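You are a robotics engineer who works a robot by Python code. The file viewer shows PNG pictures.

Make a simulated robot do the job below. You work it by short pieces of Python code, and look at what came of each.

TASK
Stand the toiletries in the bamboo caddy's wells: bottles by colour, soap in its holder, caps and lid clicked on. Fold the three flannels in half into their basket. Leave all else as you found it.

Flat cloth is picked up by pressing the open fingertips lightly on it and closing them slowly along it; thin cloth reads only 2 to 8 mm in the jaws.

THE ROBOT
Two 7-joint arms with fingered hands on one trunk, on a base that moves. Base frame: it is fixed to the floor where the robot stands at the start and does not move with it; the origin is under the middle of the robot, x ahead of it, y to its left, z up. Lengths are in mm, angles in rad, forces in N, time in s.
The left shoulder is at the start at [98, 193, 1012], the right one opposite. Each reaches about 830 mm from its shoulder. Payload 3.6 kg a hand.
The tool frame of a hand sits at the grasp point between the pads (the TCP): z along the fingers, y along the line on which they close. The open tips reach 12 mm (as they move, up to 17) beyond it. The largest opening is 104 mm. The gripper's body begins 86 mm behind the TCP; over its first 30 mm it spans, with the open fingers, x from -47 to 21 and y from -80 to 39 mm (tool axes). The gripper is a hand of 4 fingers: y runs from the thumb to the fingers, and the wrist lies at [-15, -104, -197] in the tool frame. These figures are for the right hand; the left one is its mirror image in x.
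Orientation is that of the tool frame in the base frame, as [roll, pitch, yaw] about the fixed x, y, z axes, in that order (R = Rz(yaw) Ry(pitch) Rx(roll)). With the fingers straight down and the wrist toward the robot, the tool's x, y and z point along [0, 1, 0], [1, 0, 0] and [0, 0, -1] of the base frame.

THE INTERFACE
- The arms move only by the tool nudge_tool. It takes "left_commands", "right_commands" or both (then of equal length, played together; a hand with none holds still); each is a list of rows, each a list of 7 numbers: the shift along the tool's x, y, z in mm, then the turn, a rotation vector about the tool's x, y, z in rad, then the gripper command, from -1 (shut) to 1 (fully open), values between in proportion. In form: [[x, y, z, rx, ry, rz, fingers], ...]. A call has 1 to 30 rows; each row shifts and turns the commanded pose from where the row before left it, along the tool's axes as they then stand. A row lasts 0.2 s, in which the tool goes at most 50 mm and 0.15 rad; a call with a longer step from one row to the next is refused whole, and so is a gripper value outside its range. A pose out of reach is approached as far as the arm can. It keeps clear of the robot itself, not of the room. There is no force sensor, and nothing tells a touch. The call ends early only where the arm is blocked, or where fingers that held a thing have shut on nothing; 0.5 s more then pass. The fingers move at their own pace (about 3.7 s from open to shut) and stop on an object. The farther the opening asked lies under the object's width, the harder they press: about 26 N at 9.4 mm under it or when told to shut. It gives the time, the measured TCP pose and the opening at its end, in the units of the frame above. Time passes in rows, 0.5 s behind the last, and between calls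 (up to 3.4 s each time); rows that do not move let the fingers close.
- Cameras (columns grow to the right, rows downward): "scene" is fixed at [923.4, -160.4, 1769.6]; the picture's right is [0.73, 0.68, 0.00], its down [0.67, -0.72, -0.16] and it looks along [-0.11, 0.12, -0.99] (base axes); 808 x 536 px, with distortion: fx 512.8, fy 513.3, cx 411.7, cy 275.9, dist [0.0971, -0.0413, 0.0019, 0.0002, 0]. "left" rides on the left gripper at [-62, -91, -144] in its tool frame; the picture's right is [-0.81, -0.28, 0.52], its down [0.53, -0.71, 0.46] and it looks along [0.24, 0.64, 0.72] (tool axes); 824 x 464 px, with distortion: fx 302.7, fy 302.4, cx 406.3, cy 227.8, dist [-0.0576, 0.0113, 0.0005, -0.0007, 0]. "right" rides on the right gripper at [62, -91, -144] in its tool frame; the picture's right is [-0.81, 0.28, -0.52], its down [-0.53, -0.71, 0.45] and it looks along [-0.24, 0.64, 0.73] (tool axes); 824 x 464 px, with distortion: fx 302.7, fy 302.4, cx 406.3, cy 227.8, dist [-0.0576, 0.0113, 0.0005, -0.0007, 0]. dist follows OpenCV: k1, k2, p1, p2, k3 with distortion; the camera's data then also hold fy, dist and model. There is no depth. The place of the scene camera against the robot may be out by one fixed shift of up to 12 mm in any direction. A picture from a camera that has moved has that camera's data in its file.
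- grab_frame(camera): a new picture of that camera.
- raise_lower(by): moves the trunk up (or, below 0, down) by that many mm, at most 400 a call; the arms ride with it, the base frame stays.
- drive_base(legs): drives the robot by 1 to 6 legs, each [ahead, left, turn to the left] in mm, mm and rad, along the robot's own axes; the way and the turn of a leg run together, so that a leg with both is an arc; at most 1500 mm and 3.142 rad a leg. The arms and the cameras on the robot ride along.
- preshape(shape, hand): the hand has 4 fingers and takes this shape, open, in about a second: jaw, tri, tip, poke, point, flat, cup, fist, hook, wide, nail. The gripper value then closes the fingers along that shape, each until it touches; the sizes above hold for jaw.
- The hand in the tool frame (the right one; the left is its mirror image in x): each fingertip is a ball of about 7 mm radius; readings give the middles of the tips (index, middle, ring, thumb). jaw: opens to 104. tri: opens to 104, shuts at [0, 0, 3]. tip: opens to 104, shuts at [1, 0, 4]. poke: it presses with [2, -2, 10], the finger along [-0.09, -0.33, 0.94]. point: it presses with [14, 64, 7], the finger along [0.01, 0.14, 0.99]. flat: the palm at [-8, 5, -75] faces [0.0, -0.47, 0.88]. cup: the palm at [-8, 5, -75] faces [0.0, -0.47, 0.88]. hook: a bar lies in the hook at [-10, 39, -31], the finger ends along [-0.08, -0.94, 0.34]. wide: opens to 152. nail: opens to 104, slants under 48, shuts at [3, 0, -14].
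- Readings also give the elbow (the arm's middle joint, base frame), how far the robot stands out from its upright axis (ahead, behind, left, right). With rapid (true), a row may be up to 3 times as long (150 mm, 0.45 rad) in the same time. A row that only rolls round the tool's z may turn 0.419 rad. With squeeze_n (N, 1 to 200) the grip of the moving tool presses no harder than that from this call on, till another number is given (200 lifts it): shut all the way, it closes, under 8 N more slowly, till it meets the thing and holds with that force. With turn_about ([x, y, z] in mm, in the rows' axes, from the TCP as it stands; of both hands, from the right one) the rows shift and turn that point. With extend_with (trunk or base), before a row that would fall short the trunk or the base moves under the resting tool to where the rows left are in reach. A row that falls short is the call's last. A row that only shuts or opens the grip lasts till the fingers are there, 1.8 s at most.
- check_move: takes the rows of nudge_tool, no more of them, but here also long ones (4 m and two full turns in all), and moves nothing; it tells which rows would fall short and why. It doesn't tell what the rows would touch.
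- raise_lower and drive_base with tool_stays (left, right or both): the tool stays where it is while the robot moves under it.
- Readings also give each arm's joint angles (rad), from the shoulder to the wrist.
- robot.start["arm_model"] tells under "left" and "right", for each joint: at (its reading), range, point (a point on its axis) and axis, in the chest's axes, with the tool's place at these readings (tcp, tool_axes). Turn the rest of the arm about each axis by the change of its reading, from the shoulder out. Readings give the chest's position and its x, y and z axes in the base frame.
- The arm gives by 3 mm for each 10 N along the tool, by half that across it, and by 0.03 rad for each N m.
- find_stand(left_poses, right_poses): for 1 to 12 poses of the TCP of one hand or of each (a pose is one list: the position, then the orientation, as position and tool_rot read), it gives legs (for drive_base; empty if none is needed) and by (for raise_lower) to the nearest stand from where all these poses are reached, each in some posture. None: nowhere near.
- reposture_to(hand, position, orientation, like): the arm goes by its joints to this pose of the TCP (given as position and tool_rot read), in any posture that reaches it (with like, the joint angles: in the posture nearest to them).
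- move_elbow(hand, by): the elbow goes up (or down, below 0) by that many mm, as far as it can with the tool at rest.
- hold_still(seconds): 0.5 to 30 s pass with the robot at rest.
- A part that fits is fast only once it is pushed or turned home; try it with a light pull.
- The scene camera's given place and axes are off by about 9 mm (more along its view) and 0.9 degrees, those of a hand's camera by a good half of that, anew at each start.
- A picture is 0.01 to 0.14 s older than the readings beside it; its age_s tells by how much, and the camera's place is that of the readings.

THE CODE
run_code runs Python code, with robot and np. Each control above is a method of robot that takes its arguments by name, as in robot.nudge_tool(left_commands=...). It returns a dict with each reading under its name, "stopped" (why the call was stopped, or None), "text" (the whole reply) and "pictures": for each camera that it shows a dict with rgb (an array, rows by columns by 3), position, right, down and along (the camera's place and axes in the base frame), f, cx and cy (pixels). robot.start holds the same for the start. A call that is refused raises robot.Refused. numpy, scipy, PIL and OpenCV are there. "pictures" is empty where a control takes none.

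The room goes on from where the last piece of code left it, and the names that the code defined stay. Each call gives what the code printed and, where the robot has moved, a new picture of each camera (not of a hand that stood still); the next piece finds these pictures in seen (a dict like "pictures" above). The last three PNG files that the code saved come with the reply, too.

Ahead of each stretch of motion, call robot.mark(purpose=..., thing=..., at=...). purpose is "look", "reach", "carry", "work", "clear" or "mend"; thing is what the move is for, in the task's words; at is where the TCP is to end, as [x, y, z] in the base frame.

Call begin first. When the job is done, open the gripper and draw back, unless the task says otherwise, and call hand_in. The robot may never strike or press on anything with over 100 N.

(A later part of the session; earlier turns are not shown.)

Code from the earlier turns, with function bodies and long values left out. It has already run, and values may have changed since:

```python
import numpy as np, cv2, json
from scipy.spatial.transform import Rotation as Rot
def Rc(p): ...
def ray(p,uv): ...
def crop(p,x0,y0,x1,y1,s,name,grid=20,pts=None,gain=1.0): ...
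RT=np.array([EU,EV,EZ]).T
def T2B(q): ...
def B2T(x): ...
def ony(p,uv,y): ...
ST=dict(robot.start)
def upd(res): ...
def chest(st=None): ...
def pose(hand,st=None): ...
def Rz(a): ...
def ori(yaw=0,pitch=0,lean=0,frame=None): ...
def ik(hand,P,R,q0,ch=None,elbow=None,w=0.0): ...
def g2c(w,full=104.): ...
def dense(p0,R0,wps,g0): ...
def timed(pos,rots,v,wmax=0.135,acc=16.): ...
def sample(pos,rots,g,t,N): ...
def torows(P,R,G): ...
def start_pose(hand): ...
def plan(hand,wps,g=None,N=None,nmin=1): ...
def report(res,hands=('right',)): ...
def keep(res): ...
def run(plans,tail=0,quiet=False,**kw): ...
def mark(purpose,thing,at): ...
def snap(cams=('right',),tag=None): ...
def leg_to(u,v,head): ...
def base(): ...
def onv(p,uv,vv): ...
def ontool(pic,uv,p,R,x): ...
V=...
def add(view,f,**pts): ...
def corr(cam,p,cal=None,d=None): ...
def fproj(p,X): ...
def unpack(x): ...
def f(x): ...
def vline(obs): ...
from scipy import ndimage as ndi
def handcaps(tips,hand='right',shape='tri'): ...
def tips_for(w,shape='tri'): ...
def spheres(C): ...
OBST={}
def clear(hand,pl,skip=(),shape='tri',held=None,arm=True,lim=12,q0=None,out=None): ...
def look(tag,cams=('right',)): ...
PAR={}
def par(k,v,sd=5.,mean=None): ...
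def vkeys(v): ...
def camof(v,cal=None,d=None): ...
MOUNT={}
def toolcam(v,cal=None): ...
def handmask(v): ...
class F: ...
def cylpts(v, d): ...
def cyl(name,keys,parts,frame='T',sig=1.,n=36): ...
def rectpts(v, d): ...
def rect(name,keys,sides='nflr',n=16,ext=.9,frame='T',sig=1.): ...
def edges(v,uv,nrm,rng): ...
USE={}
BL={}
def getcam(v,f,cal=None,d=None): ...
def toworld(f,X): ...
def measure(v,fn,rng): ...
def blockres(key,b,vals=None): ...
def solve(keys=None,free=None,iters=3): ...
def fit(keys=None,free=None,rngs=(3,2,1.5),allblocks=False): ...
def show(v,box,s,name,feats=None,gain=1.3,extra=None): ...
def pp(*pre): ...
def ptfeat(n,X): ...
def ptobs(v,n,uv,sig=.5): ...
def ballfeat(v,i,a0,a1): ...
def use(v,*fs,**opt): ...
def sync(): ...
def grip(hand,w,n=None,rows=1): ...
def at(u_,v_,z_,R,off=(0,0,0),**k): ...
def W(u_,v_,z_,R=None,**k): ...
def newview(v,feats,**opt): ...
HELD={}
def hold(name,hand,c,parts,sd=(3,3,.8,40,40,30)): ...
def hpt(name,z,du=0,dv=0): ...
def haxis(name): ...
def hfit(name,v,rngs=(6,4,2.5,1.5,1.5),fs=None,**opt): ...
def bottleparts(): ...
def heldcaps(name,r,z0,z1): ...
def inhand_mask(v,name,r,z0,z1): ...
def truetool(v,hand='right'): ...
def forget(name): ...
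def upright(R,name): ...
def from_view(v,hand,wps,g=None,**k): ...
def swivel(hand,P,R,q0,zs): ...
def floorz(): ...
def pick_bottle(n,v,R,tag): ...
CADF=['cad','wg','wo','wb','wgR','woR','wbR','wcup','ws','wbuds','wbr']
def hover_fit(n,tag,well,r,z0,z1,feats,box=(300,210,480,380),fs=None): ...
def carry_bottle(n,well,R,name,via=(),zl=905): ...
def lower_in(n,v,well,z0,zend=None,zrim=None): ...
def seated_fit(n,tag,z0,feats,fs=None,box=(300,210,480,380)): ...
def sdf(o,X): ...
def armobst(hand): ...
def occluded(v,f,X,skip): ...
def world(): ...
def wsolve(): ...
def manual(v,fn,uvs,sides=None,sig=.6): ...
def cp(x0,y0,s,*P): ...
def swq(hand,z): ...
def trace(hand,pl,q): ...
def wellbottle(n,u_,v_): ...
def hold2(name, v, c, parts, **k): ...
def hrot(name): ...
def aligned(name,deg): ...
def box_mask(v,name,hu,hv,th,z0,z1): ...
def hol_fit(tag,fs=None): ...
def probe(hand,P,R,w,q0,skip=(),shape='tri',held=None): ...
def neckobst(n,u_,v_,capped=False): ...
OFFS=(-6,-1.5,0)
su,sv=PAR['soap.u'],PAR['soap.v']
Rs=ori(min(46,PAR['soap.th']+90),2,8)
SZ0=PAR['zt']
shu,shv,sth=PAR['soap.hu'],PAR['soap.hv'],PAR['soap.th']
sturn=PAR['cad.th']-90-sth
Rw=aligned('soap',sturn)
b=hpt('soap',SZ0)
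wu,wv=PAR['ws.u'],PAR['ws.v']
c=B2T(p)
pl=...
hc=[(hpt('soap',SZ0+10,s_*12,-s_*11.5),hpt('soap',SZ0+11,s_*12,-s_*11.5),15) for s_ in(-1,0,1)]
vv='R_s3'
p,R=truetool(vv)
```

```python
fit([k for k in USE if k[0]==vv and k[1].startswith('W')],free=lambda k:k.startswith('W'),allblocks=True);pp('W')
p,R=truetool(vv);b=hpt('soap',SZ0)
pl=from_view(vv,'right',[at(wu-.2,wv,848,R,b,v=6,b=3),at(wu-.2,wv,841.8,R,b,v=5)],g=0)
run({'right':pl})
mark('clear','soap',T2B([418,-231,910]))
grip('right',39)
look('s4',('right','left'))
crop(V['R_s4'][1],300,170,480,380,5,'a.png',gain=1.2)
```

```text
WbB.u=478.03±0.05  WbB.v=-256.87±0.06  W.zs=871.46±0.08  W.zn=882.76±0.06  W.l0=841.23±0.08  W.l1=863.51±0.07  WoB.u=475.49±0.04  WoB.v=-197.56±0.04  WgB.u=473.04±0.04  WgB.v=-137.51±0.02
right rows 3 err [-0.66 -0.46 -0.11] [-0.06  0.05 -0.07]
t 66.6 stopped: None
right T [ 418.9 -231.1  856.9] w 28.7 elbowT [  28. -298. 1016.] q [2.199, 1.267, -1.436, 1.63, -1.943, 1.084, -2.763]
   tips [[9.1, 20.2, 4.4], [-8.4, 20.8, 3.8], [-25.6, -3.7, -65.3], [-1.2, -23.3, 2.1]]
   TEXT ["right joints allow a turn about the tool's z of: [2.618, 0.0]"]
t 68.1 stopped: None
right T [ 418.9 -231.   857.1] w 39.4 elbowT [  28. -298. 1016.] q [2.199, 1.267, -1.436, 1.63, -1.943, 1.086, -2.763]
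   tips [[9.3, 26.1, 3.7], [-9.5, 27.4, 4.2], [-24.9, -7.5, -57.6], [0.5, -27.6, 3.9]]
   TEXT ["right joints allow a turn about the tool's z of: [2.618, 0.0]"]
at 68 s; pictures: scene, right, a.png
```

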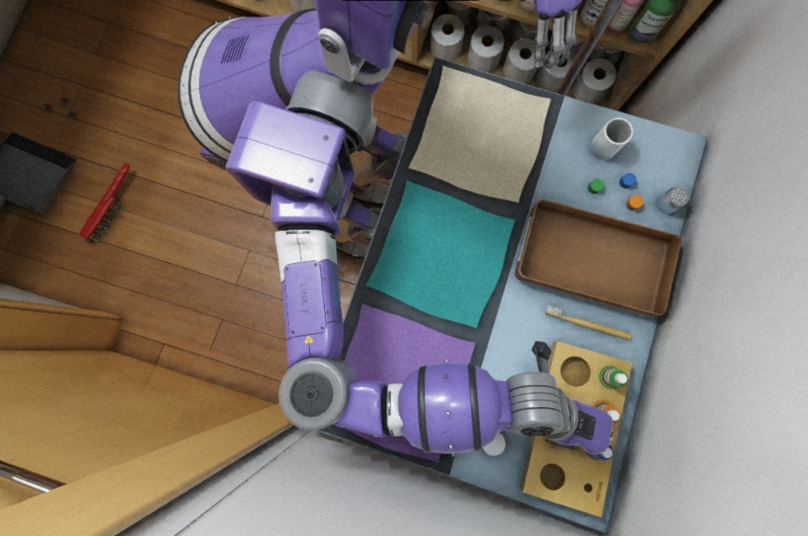

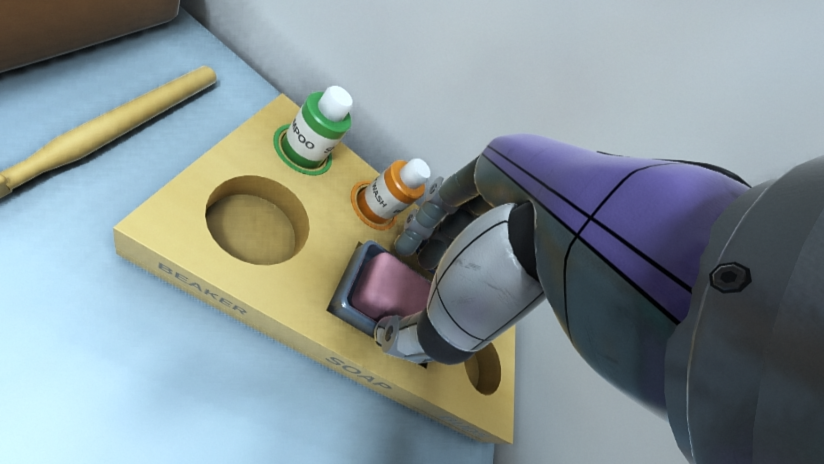

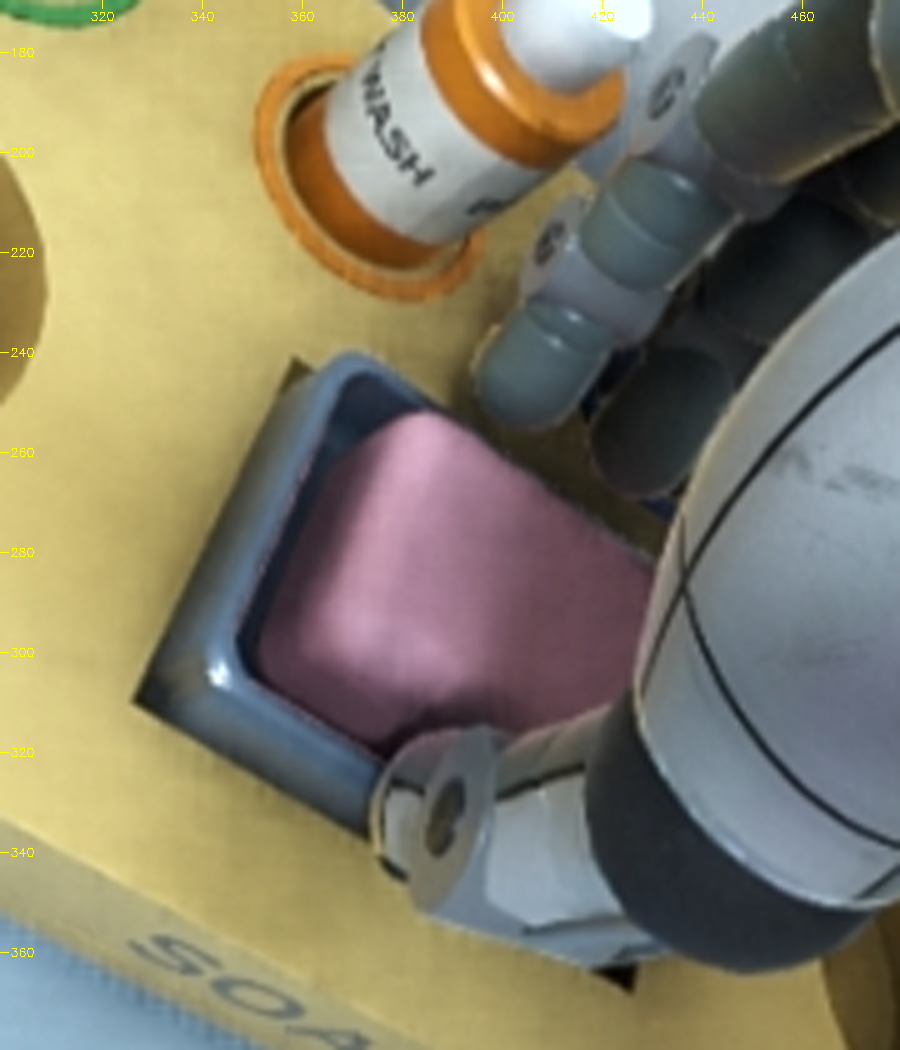

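```python
OBST['soap']=('box',417,-237.4,16.5,27,2.3,834,855)
cyl('jar',['jar.u','jar.v','jar.r','zt','jar.zs'],['bot','sil']);cyl('jarn',['jar.u','jar.v','jar.rn','jar.zs','jar.zn'],['top'])
for k in [k for k in BL if k[1] in('jar','jarn')]: BL.pop(k)
par('jar.r',19.5,1)
for v in('R_s1','R_s2','R3'): use(v,'jar','jarn',gmin=3)
manual('S0','jarn',cp(645,135,12,(520,740),(480,830),(400,850),(300,740),(400,632),(490,665)),sig=.6)
fit([k for k in USE if k[1] in('jar','jarn')],lambda k:k.startswith('jar.'),rngs=(2,1.5,1.2),allblocks=True);pp('jar')
show('R_s2',(425,360,560,464),8,'a.png',gain=1.3)
ju,jv=PAR['jar.u'],PAR['jar.v'];OFFJ=(.5,-2,0)
qj=np.array([2.15,.15,-1.4,1.1,-2,1.2,-2.3])
for yaw in(-60,-50,-40,-30,30,45):
    for pi,le in((0,0),(5,0),(0,-7),(5,-7),(0,8),(6,8)):
        R=ori(yaw,pi,le);r_=probe('right',at(ju,jv,838.5,R,OFFJ)['p'],R,50,qj,('jar',))
        if r_[1]<1: print(yaw,pi,le,*r_)
```

```text
jar.u=499.62±0.16  jar.v=206.73±0.08  jar.r=19.60±0.08  jar.zs=840.98±5.00  jar.zn=847.57±0.13  jar.rn=16.67±0.06
-60 0 -7 {'basket': 7.3, 'back': 14.9} 0.0 [ 2.24 -0.17 -1.53  0.7  -2.24  1.72 -1.24]
-60 5 -7 {'basket': 10.0} 0.0 [ 2.23 -0.2  -1.57  0.69 -2.29  1.74 -1.22]
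-50 0 0 {'back': 6.4, 'basket': 11.8} 0.0 [ 2.25 -0.2  -1.55  0.6  -2.2   1.67 -1.49]
-50 5 0 {'back': 8.6, 'basket': 14.2} 0.0 [ 2.25 -0.21 -1.59  0.66 -2.26  1.69 -1.45]
-50 0 -7 {'back': 10.0, 'basket': 10.2} 0.0 [ 2.23 -0.06 -1.51  0.89 -2.26  1.67 -1.32]
-50 5 -7 {'back': 11.4, 'basket': 12.5} 0.0 [ 2.22 -0.08 -1.54  0.91 -2.33  1.7  -1.28]
-40 0 0 {'back': 1.4} 0.0 [ 2.25 -0.09 -1.54  0.82 -2.22  1.63 -1.56]
-40 5 0 {'back': 4.1} 0.0 [ 2.24 -0.09 -1.57  0.88 -2.29  1.65 -1.5 ]
-40 0 -7 {'back': 4.4, 'basket': 14.7} 0.0 [ 2.21  0.02 -1.49  1.03 -2.27  1.61 -1.43]
-40 5 -7 {'back': 7.5} 0.0 [ 2.21  0.02 -1.52  1.07 -2.35  1.64 -1.38]
-40 0 8 {'back': -2.2} 0.0 [ 2.26 -0.31 -1.58  0.4  -2.19  1.61 -1.8 ]
-40 6 8 {'back': 0.7} 0.0 [ 2.26 -0.25 -1.62  0.59 -2.26  1.65 -1.68]
-30 0 0 {'back': -5.6} 0.0 [ 2.24 -0.   -1.53  0.96 -2.22  1.56 -1.66]
-30 5 0 {'back': -2.5} 0.0 [ 2.23  0.01 -1.55  1.04 -2.31  1.58 -1.59]
-30 0 -7 {'back': -3.3} 0.0 [ 2.2   0.1  -1.48  1.12 -2.27  1.52 -1.56]
-30 5 -7 {'back': 0.1} 0.0 [ 2.19  0.1  -1.49  1.18 -2.36  1.55 -1.49]
-30 0 8 {'back': -8.4} 0.0 [ 2.26 -0.15 -1.57  0.71 -2.19  1.59 -1.81]
-30 6 8 {'back': -5.0} 0.0 [ 2.25 -0.11 -1.61  0.85 -2.28  1.61 -1.72]
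30 0 0 {'back': -15.1} 0.0 [ 2.16  0.26 -1.38  1.15 -1.93  1.1  -2.74]
30 5 0 {'back': -12.0} 0.0 [ 2.14  0.32 -1.4   1.26 -2.    1.02 -2.66]
30 0 -7 {'back': -17.4} 0.0 [ 2.12  0.28 -1.31  1.1  -1.85  1.08 -2.8 ]
30 5 -7 {'back': -14.6} 0.0 [ 2.1   0.34 -1.33  1.22 -1.91  0.99 -2.72]
30 0 8 {'back': -12.4} 0.0 [ 2.2   0.24 -1.46  1.19 -2.03  1.13 -2.68]
30 6 8 {'back': -8.2} 0.0 [ 2.18  0.31 -1.47  1.32 -2.12  1.05 -2.59]
45 0 8 {'back': -4.2} 0.9 [ 2.38  0.26 -1.8   1.15 -1.57  0.84 -3.  ]
45 6 8 {'back': -0.6} 0.0 [ 2.13  0.34 -1.39  1.26 -1.93  0.96 -3.  ]
at 68 s; pictures: a.png
```

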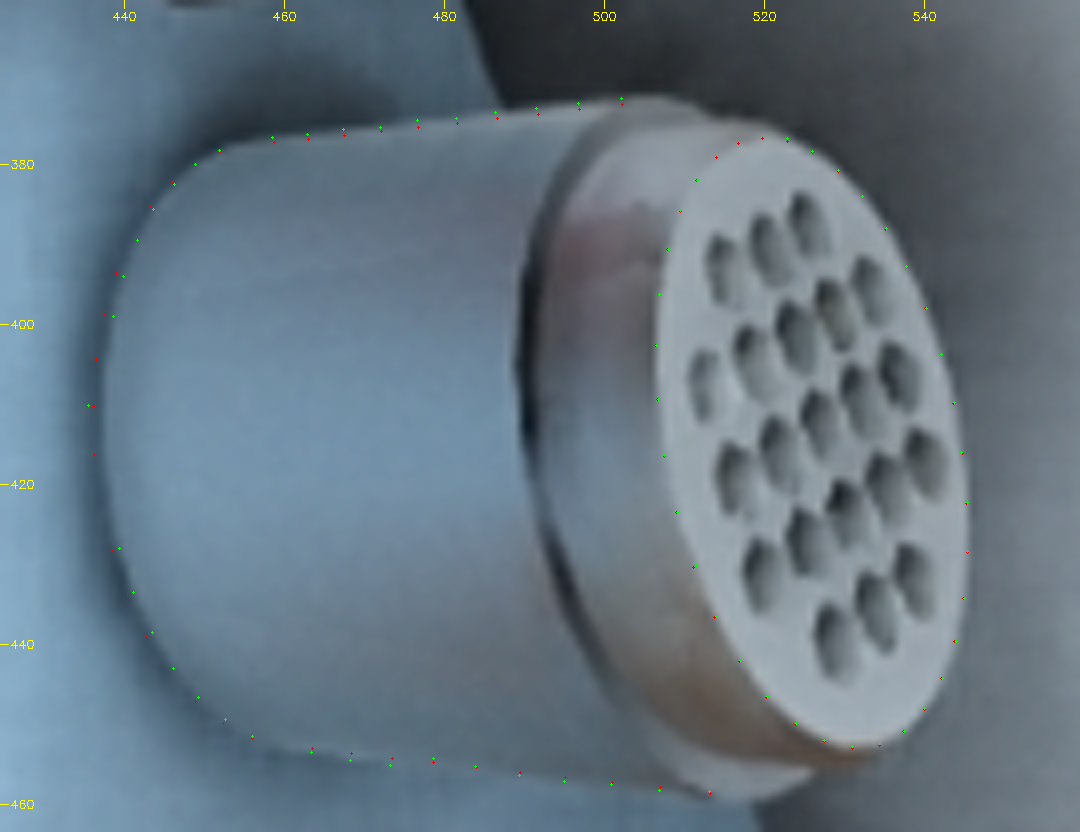

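```python
qn=np.array(ST['right_joint angles'])
for yaw in(-10,-20,-30,-40):
    R=ori(yaw,3,-6);print(yaw,*probe('right',at(PAR['wbuds.u'],PAR['wbuds.v'],848,R,OFFJ)['p'],R,52,qn,()))
Rj=ori(-52,3,-6)
p,R=pose('right');c=B2T(p)
pl=plan('right',[W(c[0]-2,c[1],912,R,v=28,b=25),W(440,0,920,ori(-22,3,0),b=80,g=46),at(ju-12,jv-12,900,Rj,OFFJ,b=20,g=50),at(ju,jv,866,Rj,OFFJ,v=20,g=50)])
q=clear('right',pl,lim=25)
print(robot.check_move(right_commands=torows(*pl))['text'])
```

```text
-10 {'caddy': 1.0, 'rwall': 1.7} 0.0 [ 2.13  1.3  -1.38  1.26 -1.64  0.96 -2.96]
-20 {'caddy': 1.0, 'rwall': 12.8} 0.0 [ 2.15  1.31 -1.41  1.35 -1.81  0.98 -2.66]
-30 {'caddy': 1.0, 'rwall': 13.0} 0.0 [ 2.16  1.31 -1.42  1.41 -1.97  1.05 -2.39]
-40 {'caddy': 1.0, 'rwall': 14.5} 0.0 [ 2.16  1.28 -1.43  1.44 -2.1   1.15 -2.15]
clear {'back': (11.6, 15), 'rwall': (30.6, 0), 'jar': (6.9, 15), 'basket': (23.6, 15), 'caddy': (10.6, 0), 'bB': (5.8, 0), 'oB': (13.3, 0), 'holder': (0.5, 0), 'bBn': (9.5, 0), 'oBn': (17.1, 0), 'gBn': (24.3, 4), 'soap': (-0.5, 0)} rows 15 ikerr 0.0 elbow [ 211.   58. 1032.] q [ 2.27 -0.11 -1.51  0.82 -2.28  1.73 -1.34]
every row is in reach
right fingertips at the last pose, as now bent (base frame): [[1100.0, 361.0, 865.0], [1093.0, 344.0, 863.0], [1049.0, 341.0, 920.0], [1048.0, 377.0, 862.0]]
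at 68 s; pictures: scene
```

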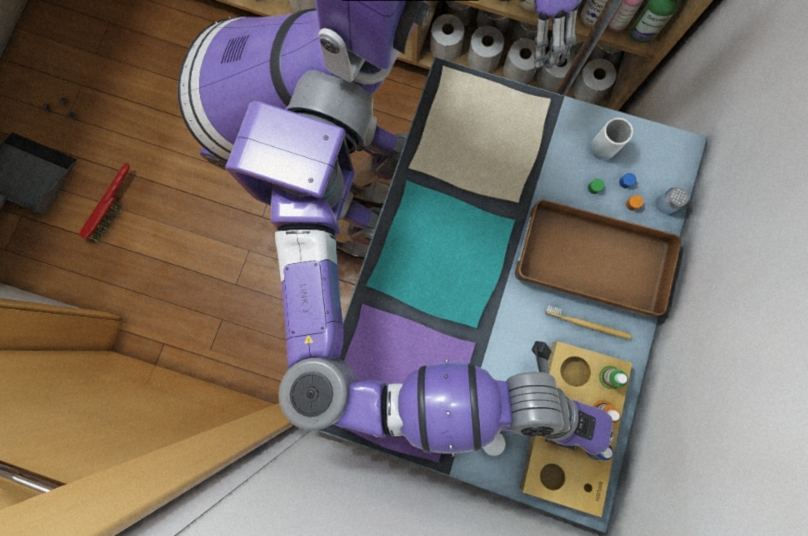

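```python
def darkline(v,pts,half=10):
    im=cv2.GaussianBlur(V[v][1]['rgb'].astype(np.float32).mean(2),(0,0),1.5);a,b=np.array(pts,float);t=(b-a)/np.linalg.norm(b-a);n=np.array([t[1],-t[0]]);out=[]
    s_=np.arange(-half,half+.1,.25)
    for f_ in np.linspace(0,1,6):
        c_=a+(b-a)*f_;pr=np.mean([ndi.map_coordinates(im,[(c_+t*k)[1]+s_*n[1],(c_+t*k)[0]+s_*n[0]],order=1) for k in range(-4,5)],0)
        pr=pr-np.linspace(pr[0],pr[-1],len(pr));out.append(c_+n*s_[pr.argmin()])
    return out
obs=[]
for v,pts in(('R_h4',((330,100),(366,15))),('R_o1',((362,68),(390,15))),('R_b1',((640,135),(800,32))),('R_b4',((690,140),(810,80))),('R2',((700,135),(810,78))),('R_h1',((740,168),(812,146))),('L2',((270,12),(305,55)))):
    o_=[(camof(v),q) for q in darkline(v,pts)];obs+=o_
X=vline(obs);print(X)
for p_,uv in obs[::3]:
    v_=ray(p_,uv)@RT;o_=B2T(p_['position']);n=np.array([v_[1],-v_[0]]);n/=np.linalg.norm(n);print(round(float(n@(X-o_[:2])),1),end=' ')
```

```text
[ 547.92 -404.01]
-3.5 -4.8 -0.7 -1.9 -3.4 -3.7 12.7 13.0 0.0 -1.7 -0.4 -2.1 -0.7 0.1
at 68 s; pictures: none, as the robot has not moved
```

```python
OBST['rwall']=('box',450,-501,550,100,0,0,3000)
mark('reach','cotton bud jar',at(ju,jv,839,Rj,OFFJ)['p'])
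run({'right':pl},tail=1)
look('j1',('right','scene'))
newview('R_j1',['cup','cupi','bC','gC','oC','mat','tab']);use('R_j1','jar','jarn',gmin=3)
USE.pop(('R_j1','tab'))
fit([k for k in USE if k[0]=='R_j1'],free=lambda k:k.startswith('R_j1:'));pp('R_j1')
show('R_j1',(290,170,480,400),5,'a.png')
```

```text
right rows 16 err [-1.41  0.43  0.05] [ 0.11 -0.16  0.15]
t 71.6 stopped: None
right T [499.  205.3 866.1] w 48.6 elbowT [ 211.   55. 1042.] q [2.321, -0.106, -1.602, 0.843, -2.169, 1.703, -1.302]
   tips [[9.2, 32.9, 4.8], [-9.1, 32.1, 3.7], [-25.5, -6.9, -54.5], [-0.1, -32.1, 2.9]]
   TEXT ["right joints allow a turn about the tool's z of: [0.175, -1.571]"]
R_j1:0=-0.28±0.21  R_j1:1=-0.02±0.22  R_j1:2=0.10±0.31  R_j1:3=-0.16±0.91  R_j1:4=0.34±0.90  R_j1:5=-0.05±0.95
at 72 s; pictures: scene, right, a.png
```

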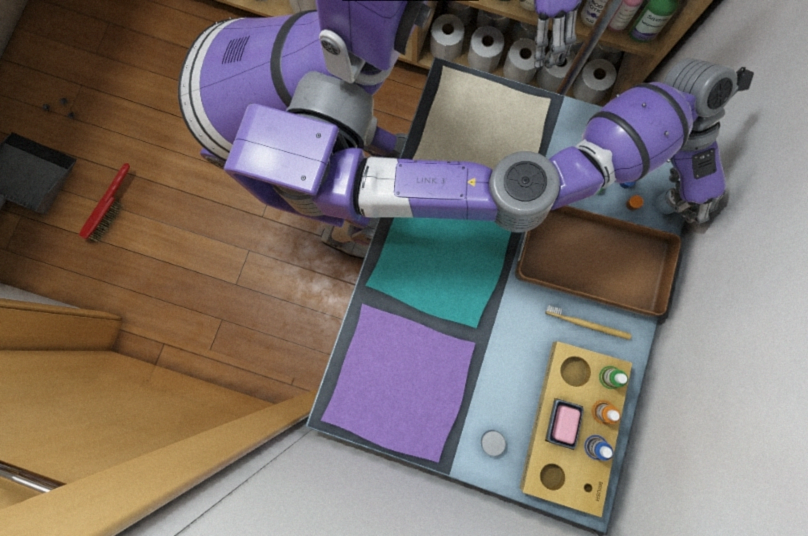

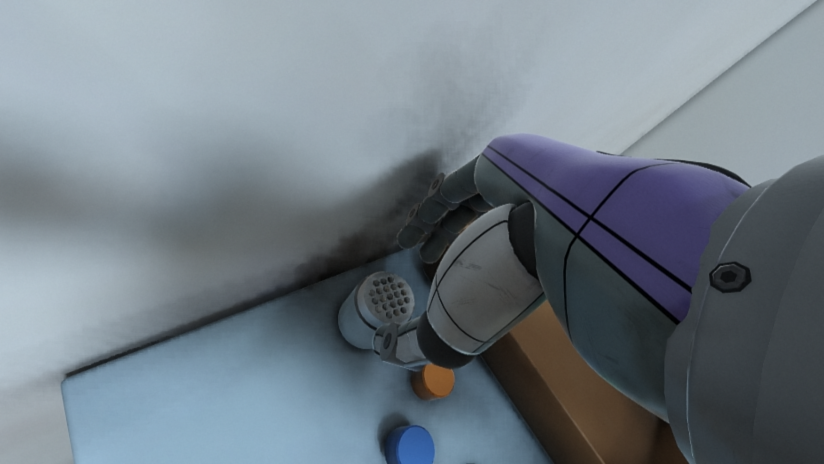

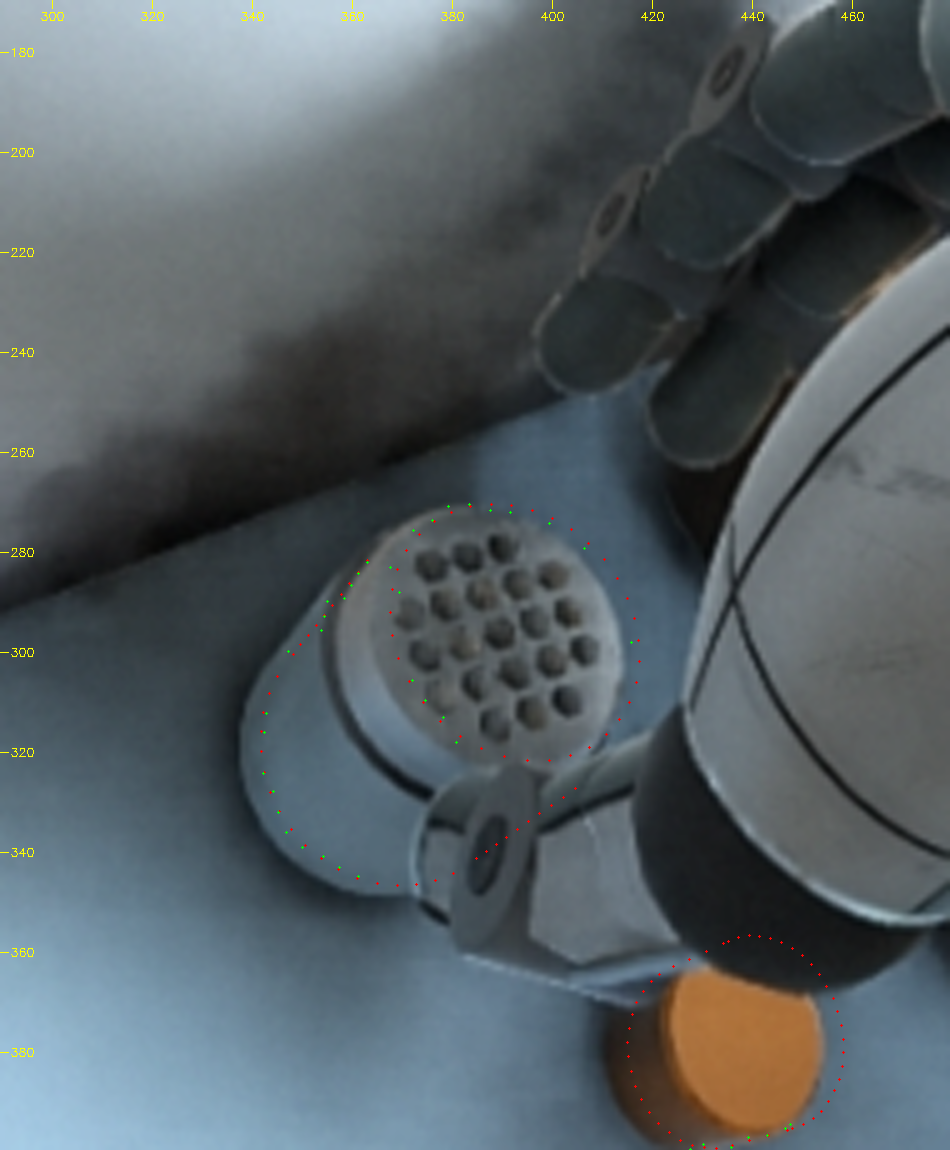

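```python
r_=robot.grab_frame(camera='right');print(r_['text'][:900]);pic=r_['pictures']['right']
print(B2T(pic['position']),B2T(V['R_j1'][1]['position']),pic['age_s'],V['R_j1'][1]['age_s'],np.abs(pic['rgb'].astype(float)-V['R_j1'][1]['rgb']).mean())
p,R=pose('right');print((pic['position']-p)@R, np.degrees(Rot.from_matrix(MOUNT['right'][1].T@R.T@Rc(pic)).as_rotvec()))
for i in range(6): par(f'R_j1:{i}',0,3 if i<3 else 8)
fit([k for k in USE if k[0]=='R_j1'],free=lambda k:k.startswith('R_j1:'),rngs=(7,5,3,2,1.5));pp('R_j1')
print('told-fit',(p-truetool('R_j1')[0])@RT)
show('R_j1',(290,170,480,464),4,'a.png',['tab'])
```

```text
taken
[ 476.4   312.08 1009.9 ] [ 476.4   312.08 1009.9 ] 0.08 0.08 5.228068156455753
[  63.38  -90.6  -142.73] [-0.09  0.05 -0.06]
R_j1:0=-0.08±1.06  R_j1:1=-1.40±0.73  R_j1:2=0.57±0.45  R_j1:3=-7.11±3.60  R_j1:4=0.63±4.52  R_j1:5=-0.38±2.55
told-fit [ 1.44  1.33 -0.97]
at 72 s; pictures: a.png
```

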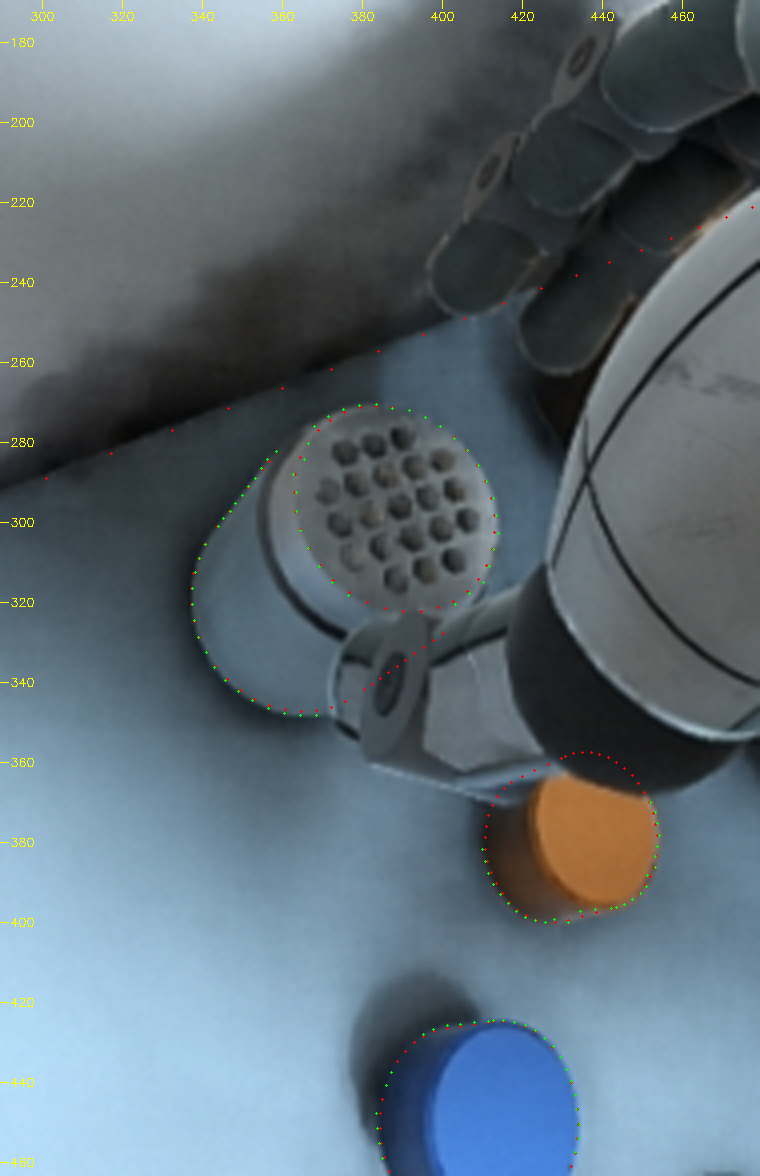

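```python
pl=from_view('R_j1','right',[at(ju,jv,852,Rj,OFFJ,v=10,b=3),at(ju,jv,PAR['zt']+36,Rj,OFFJ,v=10)])
clear('right',pl,lim=15,skip=('jar',))
run({'right':pl});grip('right',0,15)
look('j2');newview('R_j2',['bC','oC'])
for i in range(6): vkeys('R_j2');par(f'R_j2:{i}',PAR[f'R_j1:{i}'],.5 if i<3 else 1.5)
fit([k for k in USE if k[0]=='R_j2'],free=lambda k:k.startswith('R_j2:'))
par('jar.zs',840,2);JZ0=PAR['zt']
hold2('jar','R_j2',[ju,jv,835],[('cyl',PAR['jar.r'],JZ0,840,['bot','sil']),('cyl',PAR['jar.rn'],840,PAR['jar.zn'],['top'])])
hfit('jar','R_j2',gmin=3,rngs=(5,3,2,1.5));print(hpt('jar',JZ0),haxis('jar')*1000,(truetool('R_j2')[1]@haxis('jar'))@RT*1000)
show('R_j2',(320,200,480,380),6,'a.png',gain=1.5)
```

```text
clear {'back': (11.6, 3), 'basket': (11.2, 4)} rows 4 ikerr 0.0 elbow [ 212.   56. 1028.] q [ 2.28 -0.11 -1.62  0.84 -2.19  1.67 -1.28]
right rows 4 err [ 1.16  1.45 -1.03] [ 0.11 -0.16  0.15]
t 72.9 stopped: None
right T [501.6 206.3 837.9] w 48.6 elbowT [ 212.   57. 1027.] q [2.276, -0.112, -1.627, 0.831, -2.187, 1.663, -1.278]
   tips [[9.2, 32.9, 4.8], [-9.1, 32.1, 3.7], [-25.5, -6.9, -54.5], [-0.1, -32.1, 2.9]]
   TEXT ["right joints allow a turn about the tool's z of: [0.175, -1.571]"]
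t 74.4 stopped: None
right T [502.2 205.7 837.9] w 32.6 elbowT [ 212.   57. 1027.] q [2.276, -0.113, -1.627, 0.827, -2.187, 1.662, -1.281]
   tips [[9.1, 23.3, 4.0], [-9.0, 23.4, 3.2], [-25.6, -7.4, -59.9], [0.0, -25.1, 2.9]]
   TEXT ["right joints allow a turn about the tool's z of: [0.175, -1.571]"]
h_jar.x=1.07±0.19  h_jar.y=-1.80±0.42  h_jar.z=0.47±0.75  h_jar.a=-7.94±4.74  h_jar.b=-24.88±4.96  h_jar.c=-0.43±30.00
[-2.62 -1.66 35.28] [  84.95   32.27 -995.86] [-24.88   7.95 999.66]
at 74 s; pictures: scene, right, a.png
```

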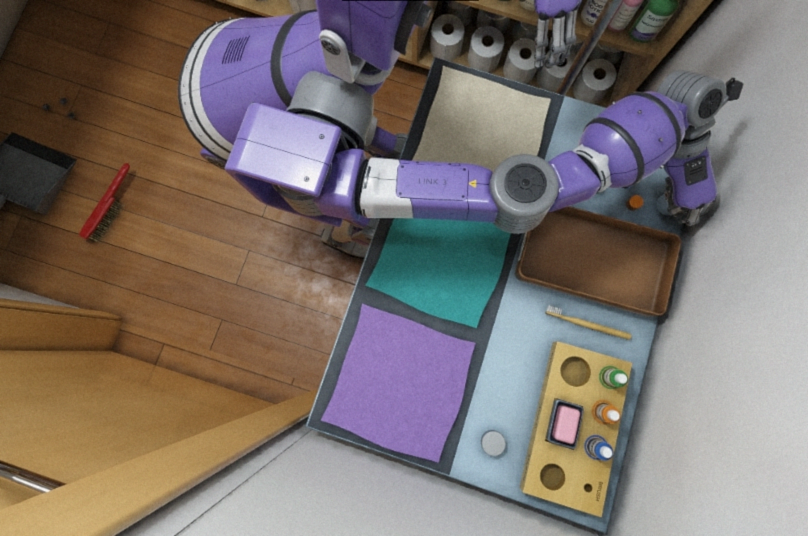

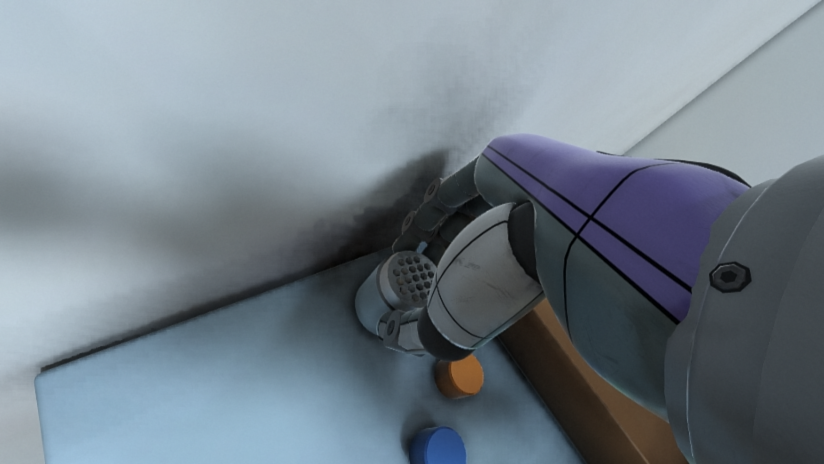

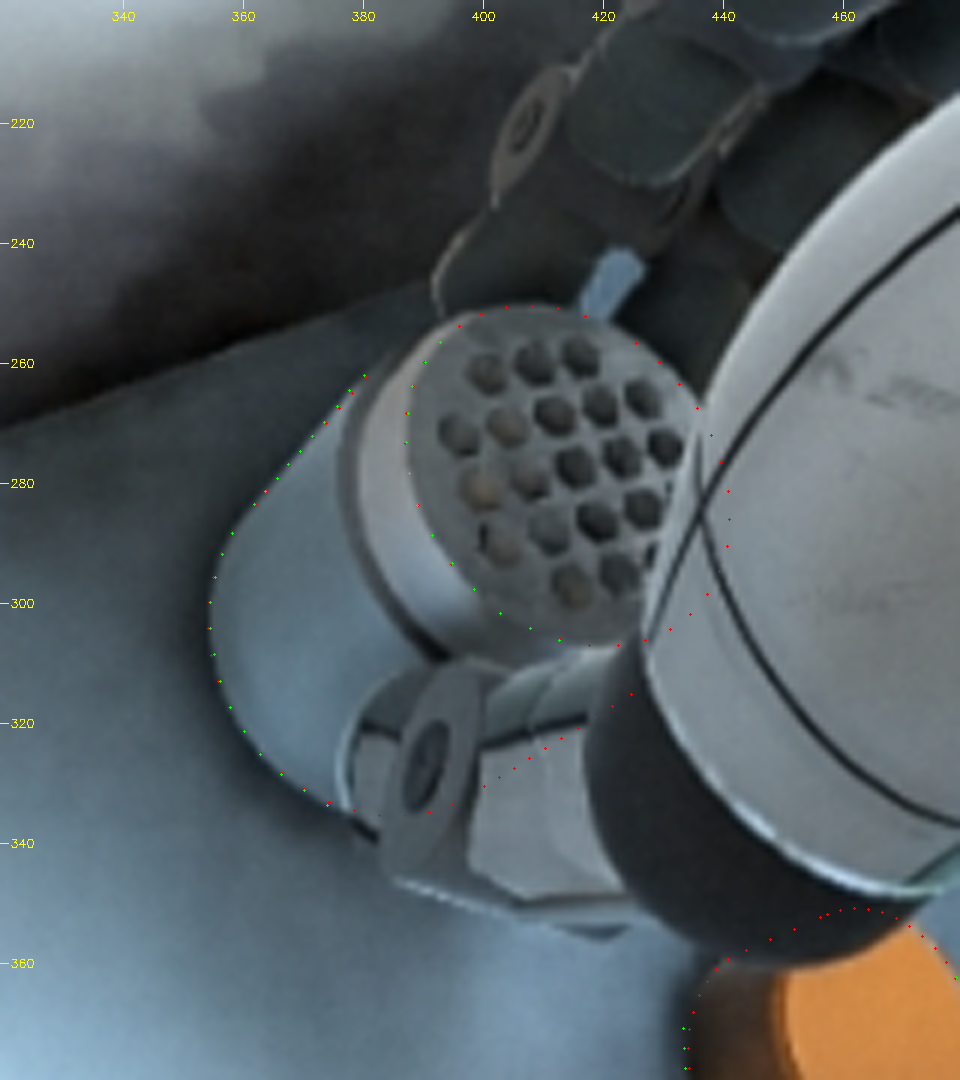

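```python
OBST.pop('jar');wu,wv=PAR['wbuds.u'],PAR['wbuds.v'];b=hpt('jar',JZ0)
Rw=upright(ori(-30,3,-6),'jar');p,R=pose('right');c=B2T(p)
pl=plan('right',[W(c[0]-3,c[1],912,R,v=28,b=30),W(425,0,922,ori(-42,3,-6),b=100),at(wu-8,wv+25,880,Rw,b,b=25),at(wu,wv,PAR['zc']+11,Rw,b,v=18)],g=0)
hc=[(hpt('jar',JZ0+8,8*np.cos(a),8*np.sin(a)),hpt('jar',JZ0+36,8*np.cos(a),8*np.sin(a)),12) for a in np.arange(6)*np.pi/3]
q=clear('right',(pl[0],pl[1],pl[2]*0+35),held=hc,skip=('table',),lim=20)
print(robot.check_move(right_commands=torows(*pl))['text'][:60])
```

```text
clear {'back': (12.4, 0), 'rwall': (17.4, 18), 'basket': (15.1, 0), 'caddy': (6.3, 18)} rows 18 ikerr 0.0 elbow [  23. -299. 1027.] q [ 2.34  1.28 -1.53  1.38 -1.92  1.14 -2.43]
every row is in reach
right fingertips at the last pose, as
at 74 s; pictures: scene
```

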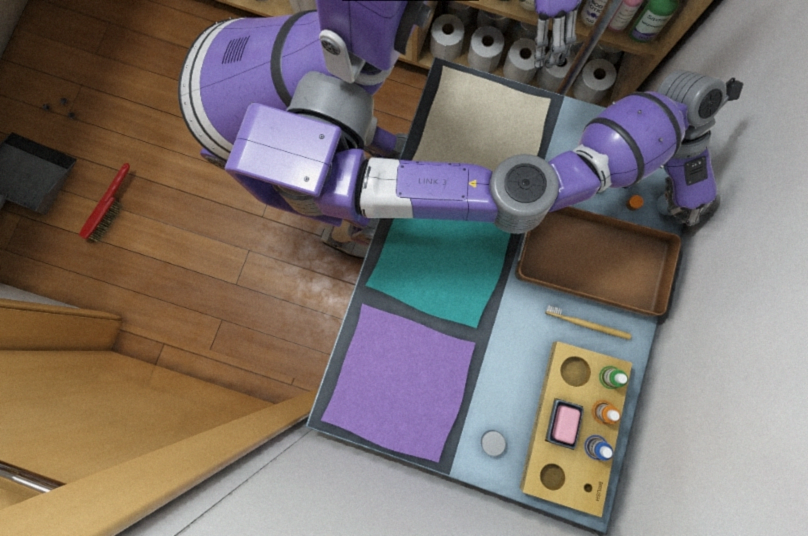

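```python
mark('carry','cotton bud jar',at(wu,wv,floorz(),Rw,b)['p'])
run({'right':pl},tail=1)
WB=['WgBn','WgBl','WoBn','WoBl','WbBn','WbBl']
def hov(n,tag,well,r,z0,z1,feats,box=(290,200,480,390),fs=None,gmin=4,rng=(4,2.5,1.5),prior=(1.,2.5)):
    look(tag);vv='R_'+tag;newview(vv,feats);vkeys(vv)
    for i in range(6): par(f'{vv}:{i}',0,prior[i//3])
    forget(n);hfit(n,vv,rngs=(3,2,1.5),fs=fs,gmin=gmin)
    inhand_mask(vv,n,r+2,z0-2,z1+2)
    fit([k for k in USE if k[0]==vv and not k[1].startswith('h_')],free=lambda k:k.startswith(vv+':'),rngs=rng)
    p,R=truetool(vv);bt=B2T(p+R@hpt(n,z0))
    print('told-fit',(pose('right')[0]-p)@RT,'bottom',bt,'axis',(R@haxis(n))@RT*1000,'target',round(PAR[well+'.u'],2),round(PAR[well+'.v'],2))
    show(vv,box,5,'a.png');return bt
CADG=[f for f in CADF if f!='ws']
hov('jar','j3','wbuds',19.6,JZ0,848,CADG+WB+['lid'])
```

```text
right rows 19 err [-1.69  0.4  -1.27] [ 0.22 -0.07 -0.37]
t 78.5 stopped: None
right T [ 419.3 -326.2  878.8] w 32.0 elbowT [  22. -300. 1022.] q [2.281, 1.288, -1.461, 1.393, -1.943, 1.155, -2.419]
   tips [[9.1, 23.3, 4.0], [-9.1, 23.2, 3.6], [-24.7, -3.8, -64.6], [-1.2, -25.9, 2.6]]
   TEXT ["right joints allow a turn about the tool's z of: [1.571, -0.349]"]
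h_jar.x=0.54±0.17  h_jar.y=-2.09±0.41  h_jar.z=0.28±0.73  h_jar.a=-5.66±4.40  h_jar.b=-8.57±4.45  h_jar.c=-0.32±30.00
told-fit [-0.18 -0.8  -0.5 ] bottom [ 418.24 -325.37  843.72] axis [ 18.12   3.25 999.83] target 420.73 -326.0
at 79 s; pictures: scene, right, a.png
```

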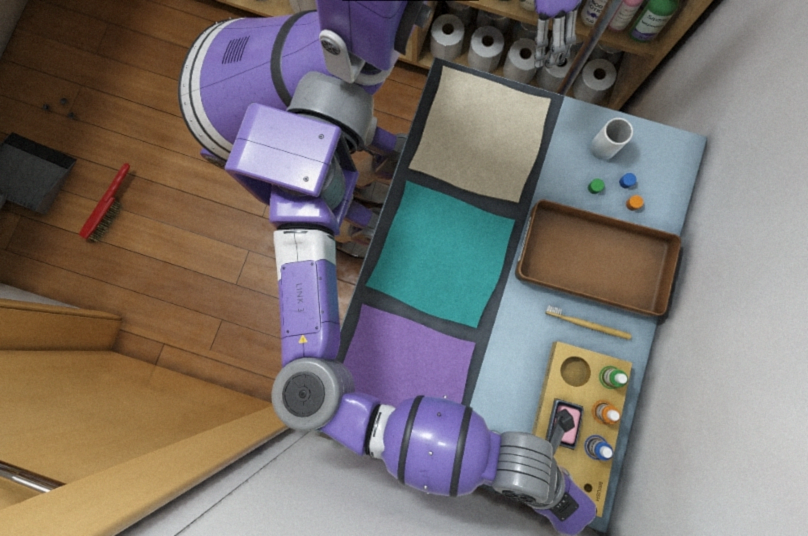

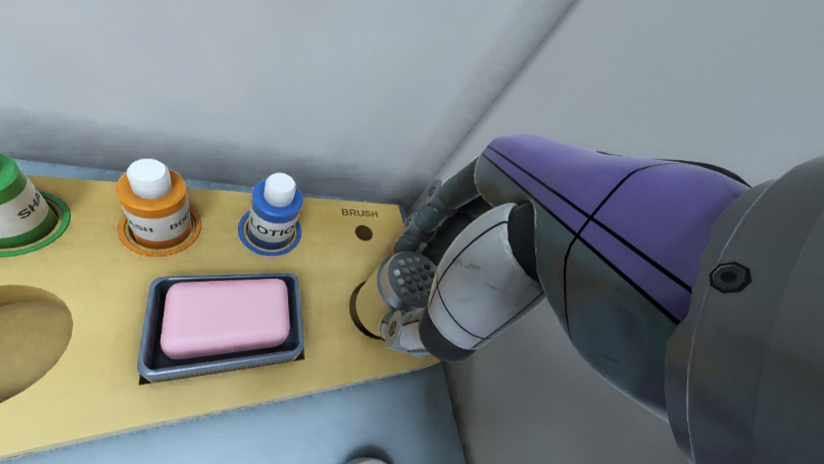

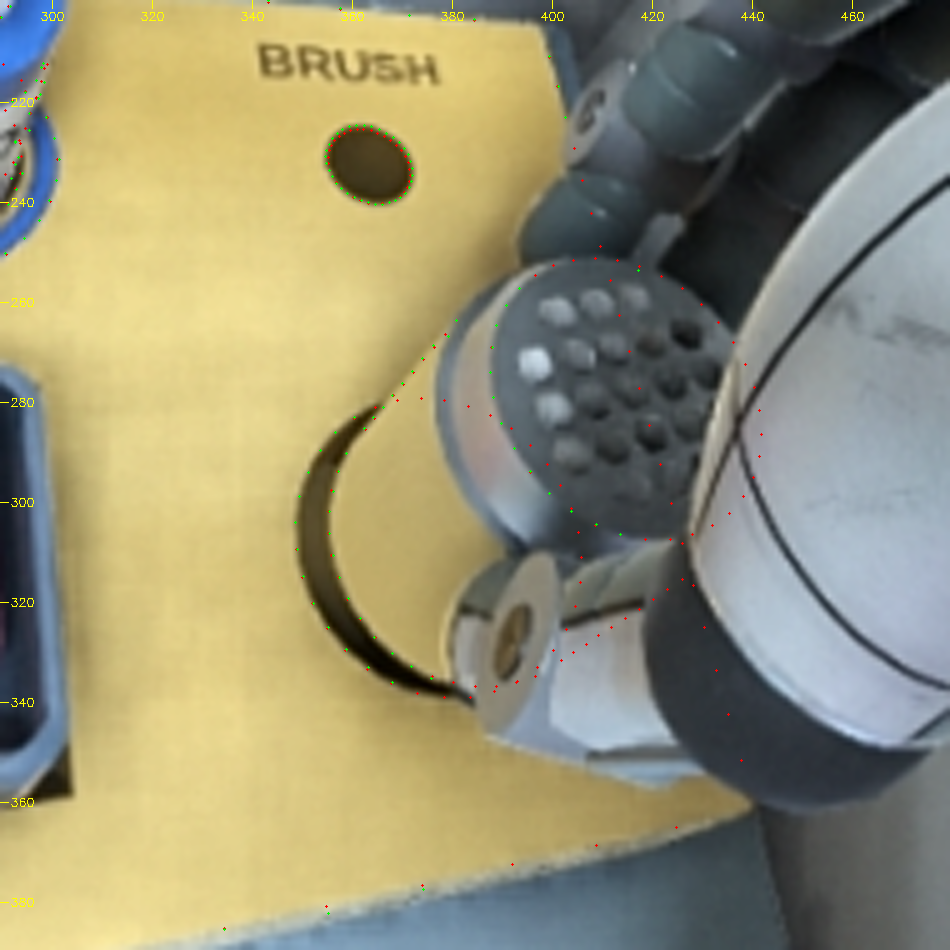

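```python
def approach(n,v,well,z0,z,v_=5):
    p,R=truetool(v);Ru=upright(R,n);b=hpt(n,z0)
    pl=from_view(v,'right',[at(PAR[well+'.u'],PAR[well+'.v'],z,Ru,b,v=v_)],g=0,nmin=2);return run({'right':pl},tail=1)
approach('jar','R_j3','wbuds',JZ0,PAR['zc']+2.5)
bt=hov('jar','j4','wbuds',19.6,JZ0,848,CADG+WB+['lid'])
```

```text
right rows 3 err [ 0.14 -0.38 -0.66] [ 0.38 -0.31  0.47]
t 79.5 stopped: None
right T [ 421.4 -326.5  871.1] w 32.0 elbowT [  19. -301. 1020.] q [2.258, 1.3, -1.463, 1.4, -1.943, 1.108, -2.412]
   tips [[9.1, 23.3, 4.0], [-9.1, 23.2, 3.6], [-24.7, -3.8, -64.6], [-1.2, -25.9, 2.6]]
   TEXT ["right joints allow a turn about the tool's z of: [1.571, -0.349]"]
h_jar.x=0.44±0.18  h_jar.y=-2.06±0.41  h_jar.z=0.50±0.73  h_jar.a=-5.69±4.36  h_jar.b=-7.35±4.52  h_jar.c=-0.10±30.00
told-fit [-0.21 -0.76 -0.72] bottom [ 420.92 -325.57  836.44] axis [   1.74   -1.67 1000.  ] target 420.73 -326.0
at 79 s; pictures: scene, right, a.png
```

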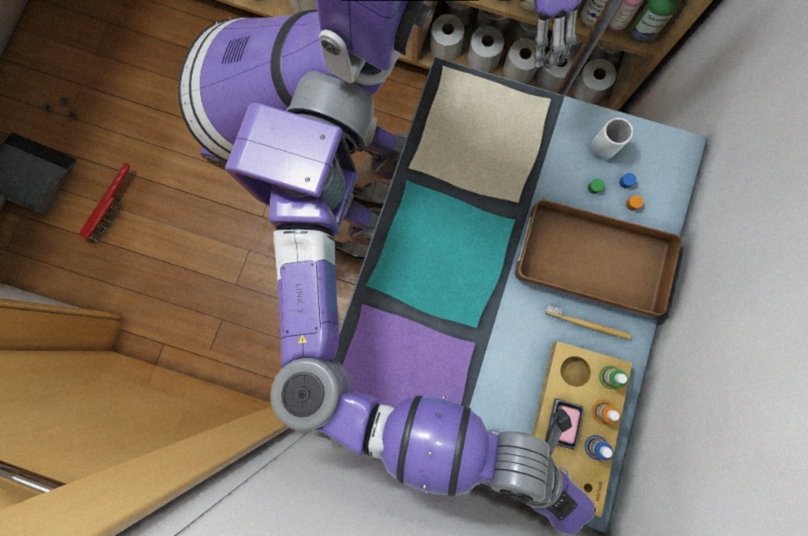

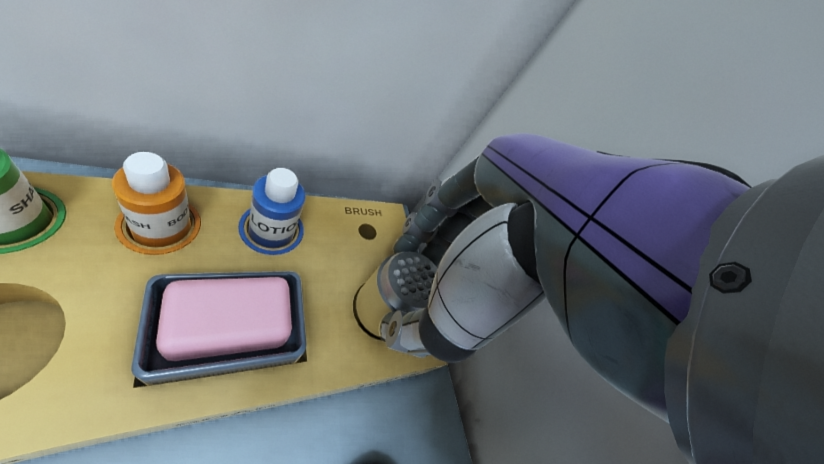

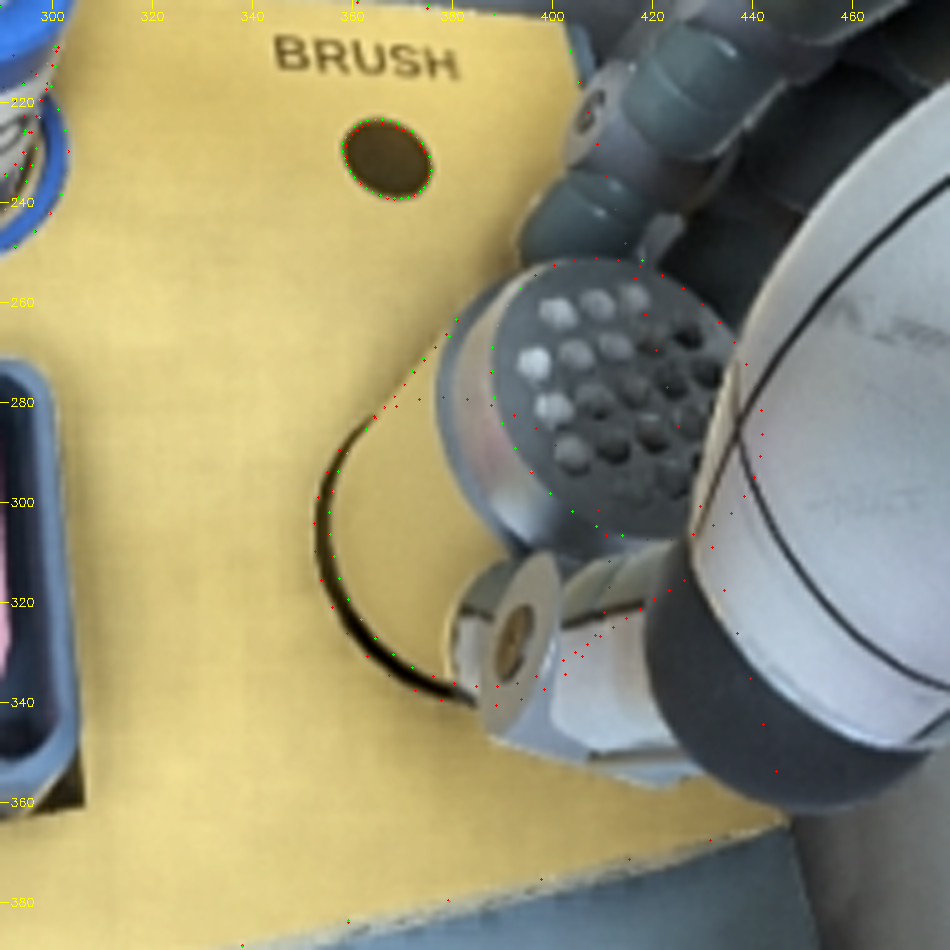

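```python
def sink(n,v,well,z0,zend,zrim=None,v1=4,v2=7):
    p,R=truetool(v);b=hpt(n,z0);wu,wv=PAR[well+'.u'],PAR[well+'.v'];zr=zrim or PAR['zc']
    pl=from_view(v,'right',[at(wu,wv,zr-4,R,b,v=v1),at(wu,wv,zend,R,b,v=v2)],g=0);return run({'right':pl})
sink('jar','R_j4','wbuds',JZ0,floorz()-.2)
bt=hov('jar','j5','wbuds',19.6,JZ0,848,CADG+WB,fs=HELD['jar']['fs'][1:])
```

```text
right rows 5 err [-0.09 -1.19 -0.14] [ 0.2  -0.44  0.04]
t 80.7 stopped: None
right T [ 421.4 -327.4  847.4] w 32.1 elbowT [  17. -302. 1017.] q [2.285, 1.311, -1.564, 1.41, -1.937, 1.037, -2.379]
   tips [[9.1, 23.3, 4.0], [-9.1, 23.2, 3.6], [-24.7, -3.8, -64.6], [-1.2, -25.9, 2.6]]
   TEXT ["right joints allow a turn about the tool's z of: [1.571, -0.349]"]
h_jar.x=0.77±0.51  h_jar.y=-2.20±0.71  h_jar.z=0.24±0.76  h_jar.a=-1.75±23.15  h_jar.b=-15.60±25.24  h_jar.c=0.10±30.00
told-fit [-0.14 -0.85 -0.93] bottom [ 421.52 -326.04  812.69] axis [ -9.55 -10.65 999.9 ] target 420.73 -326.0
at 81 s; pictures: scene, right, a.png
```

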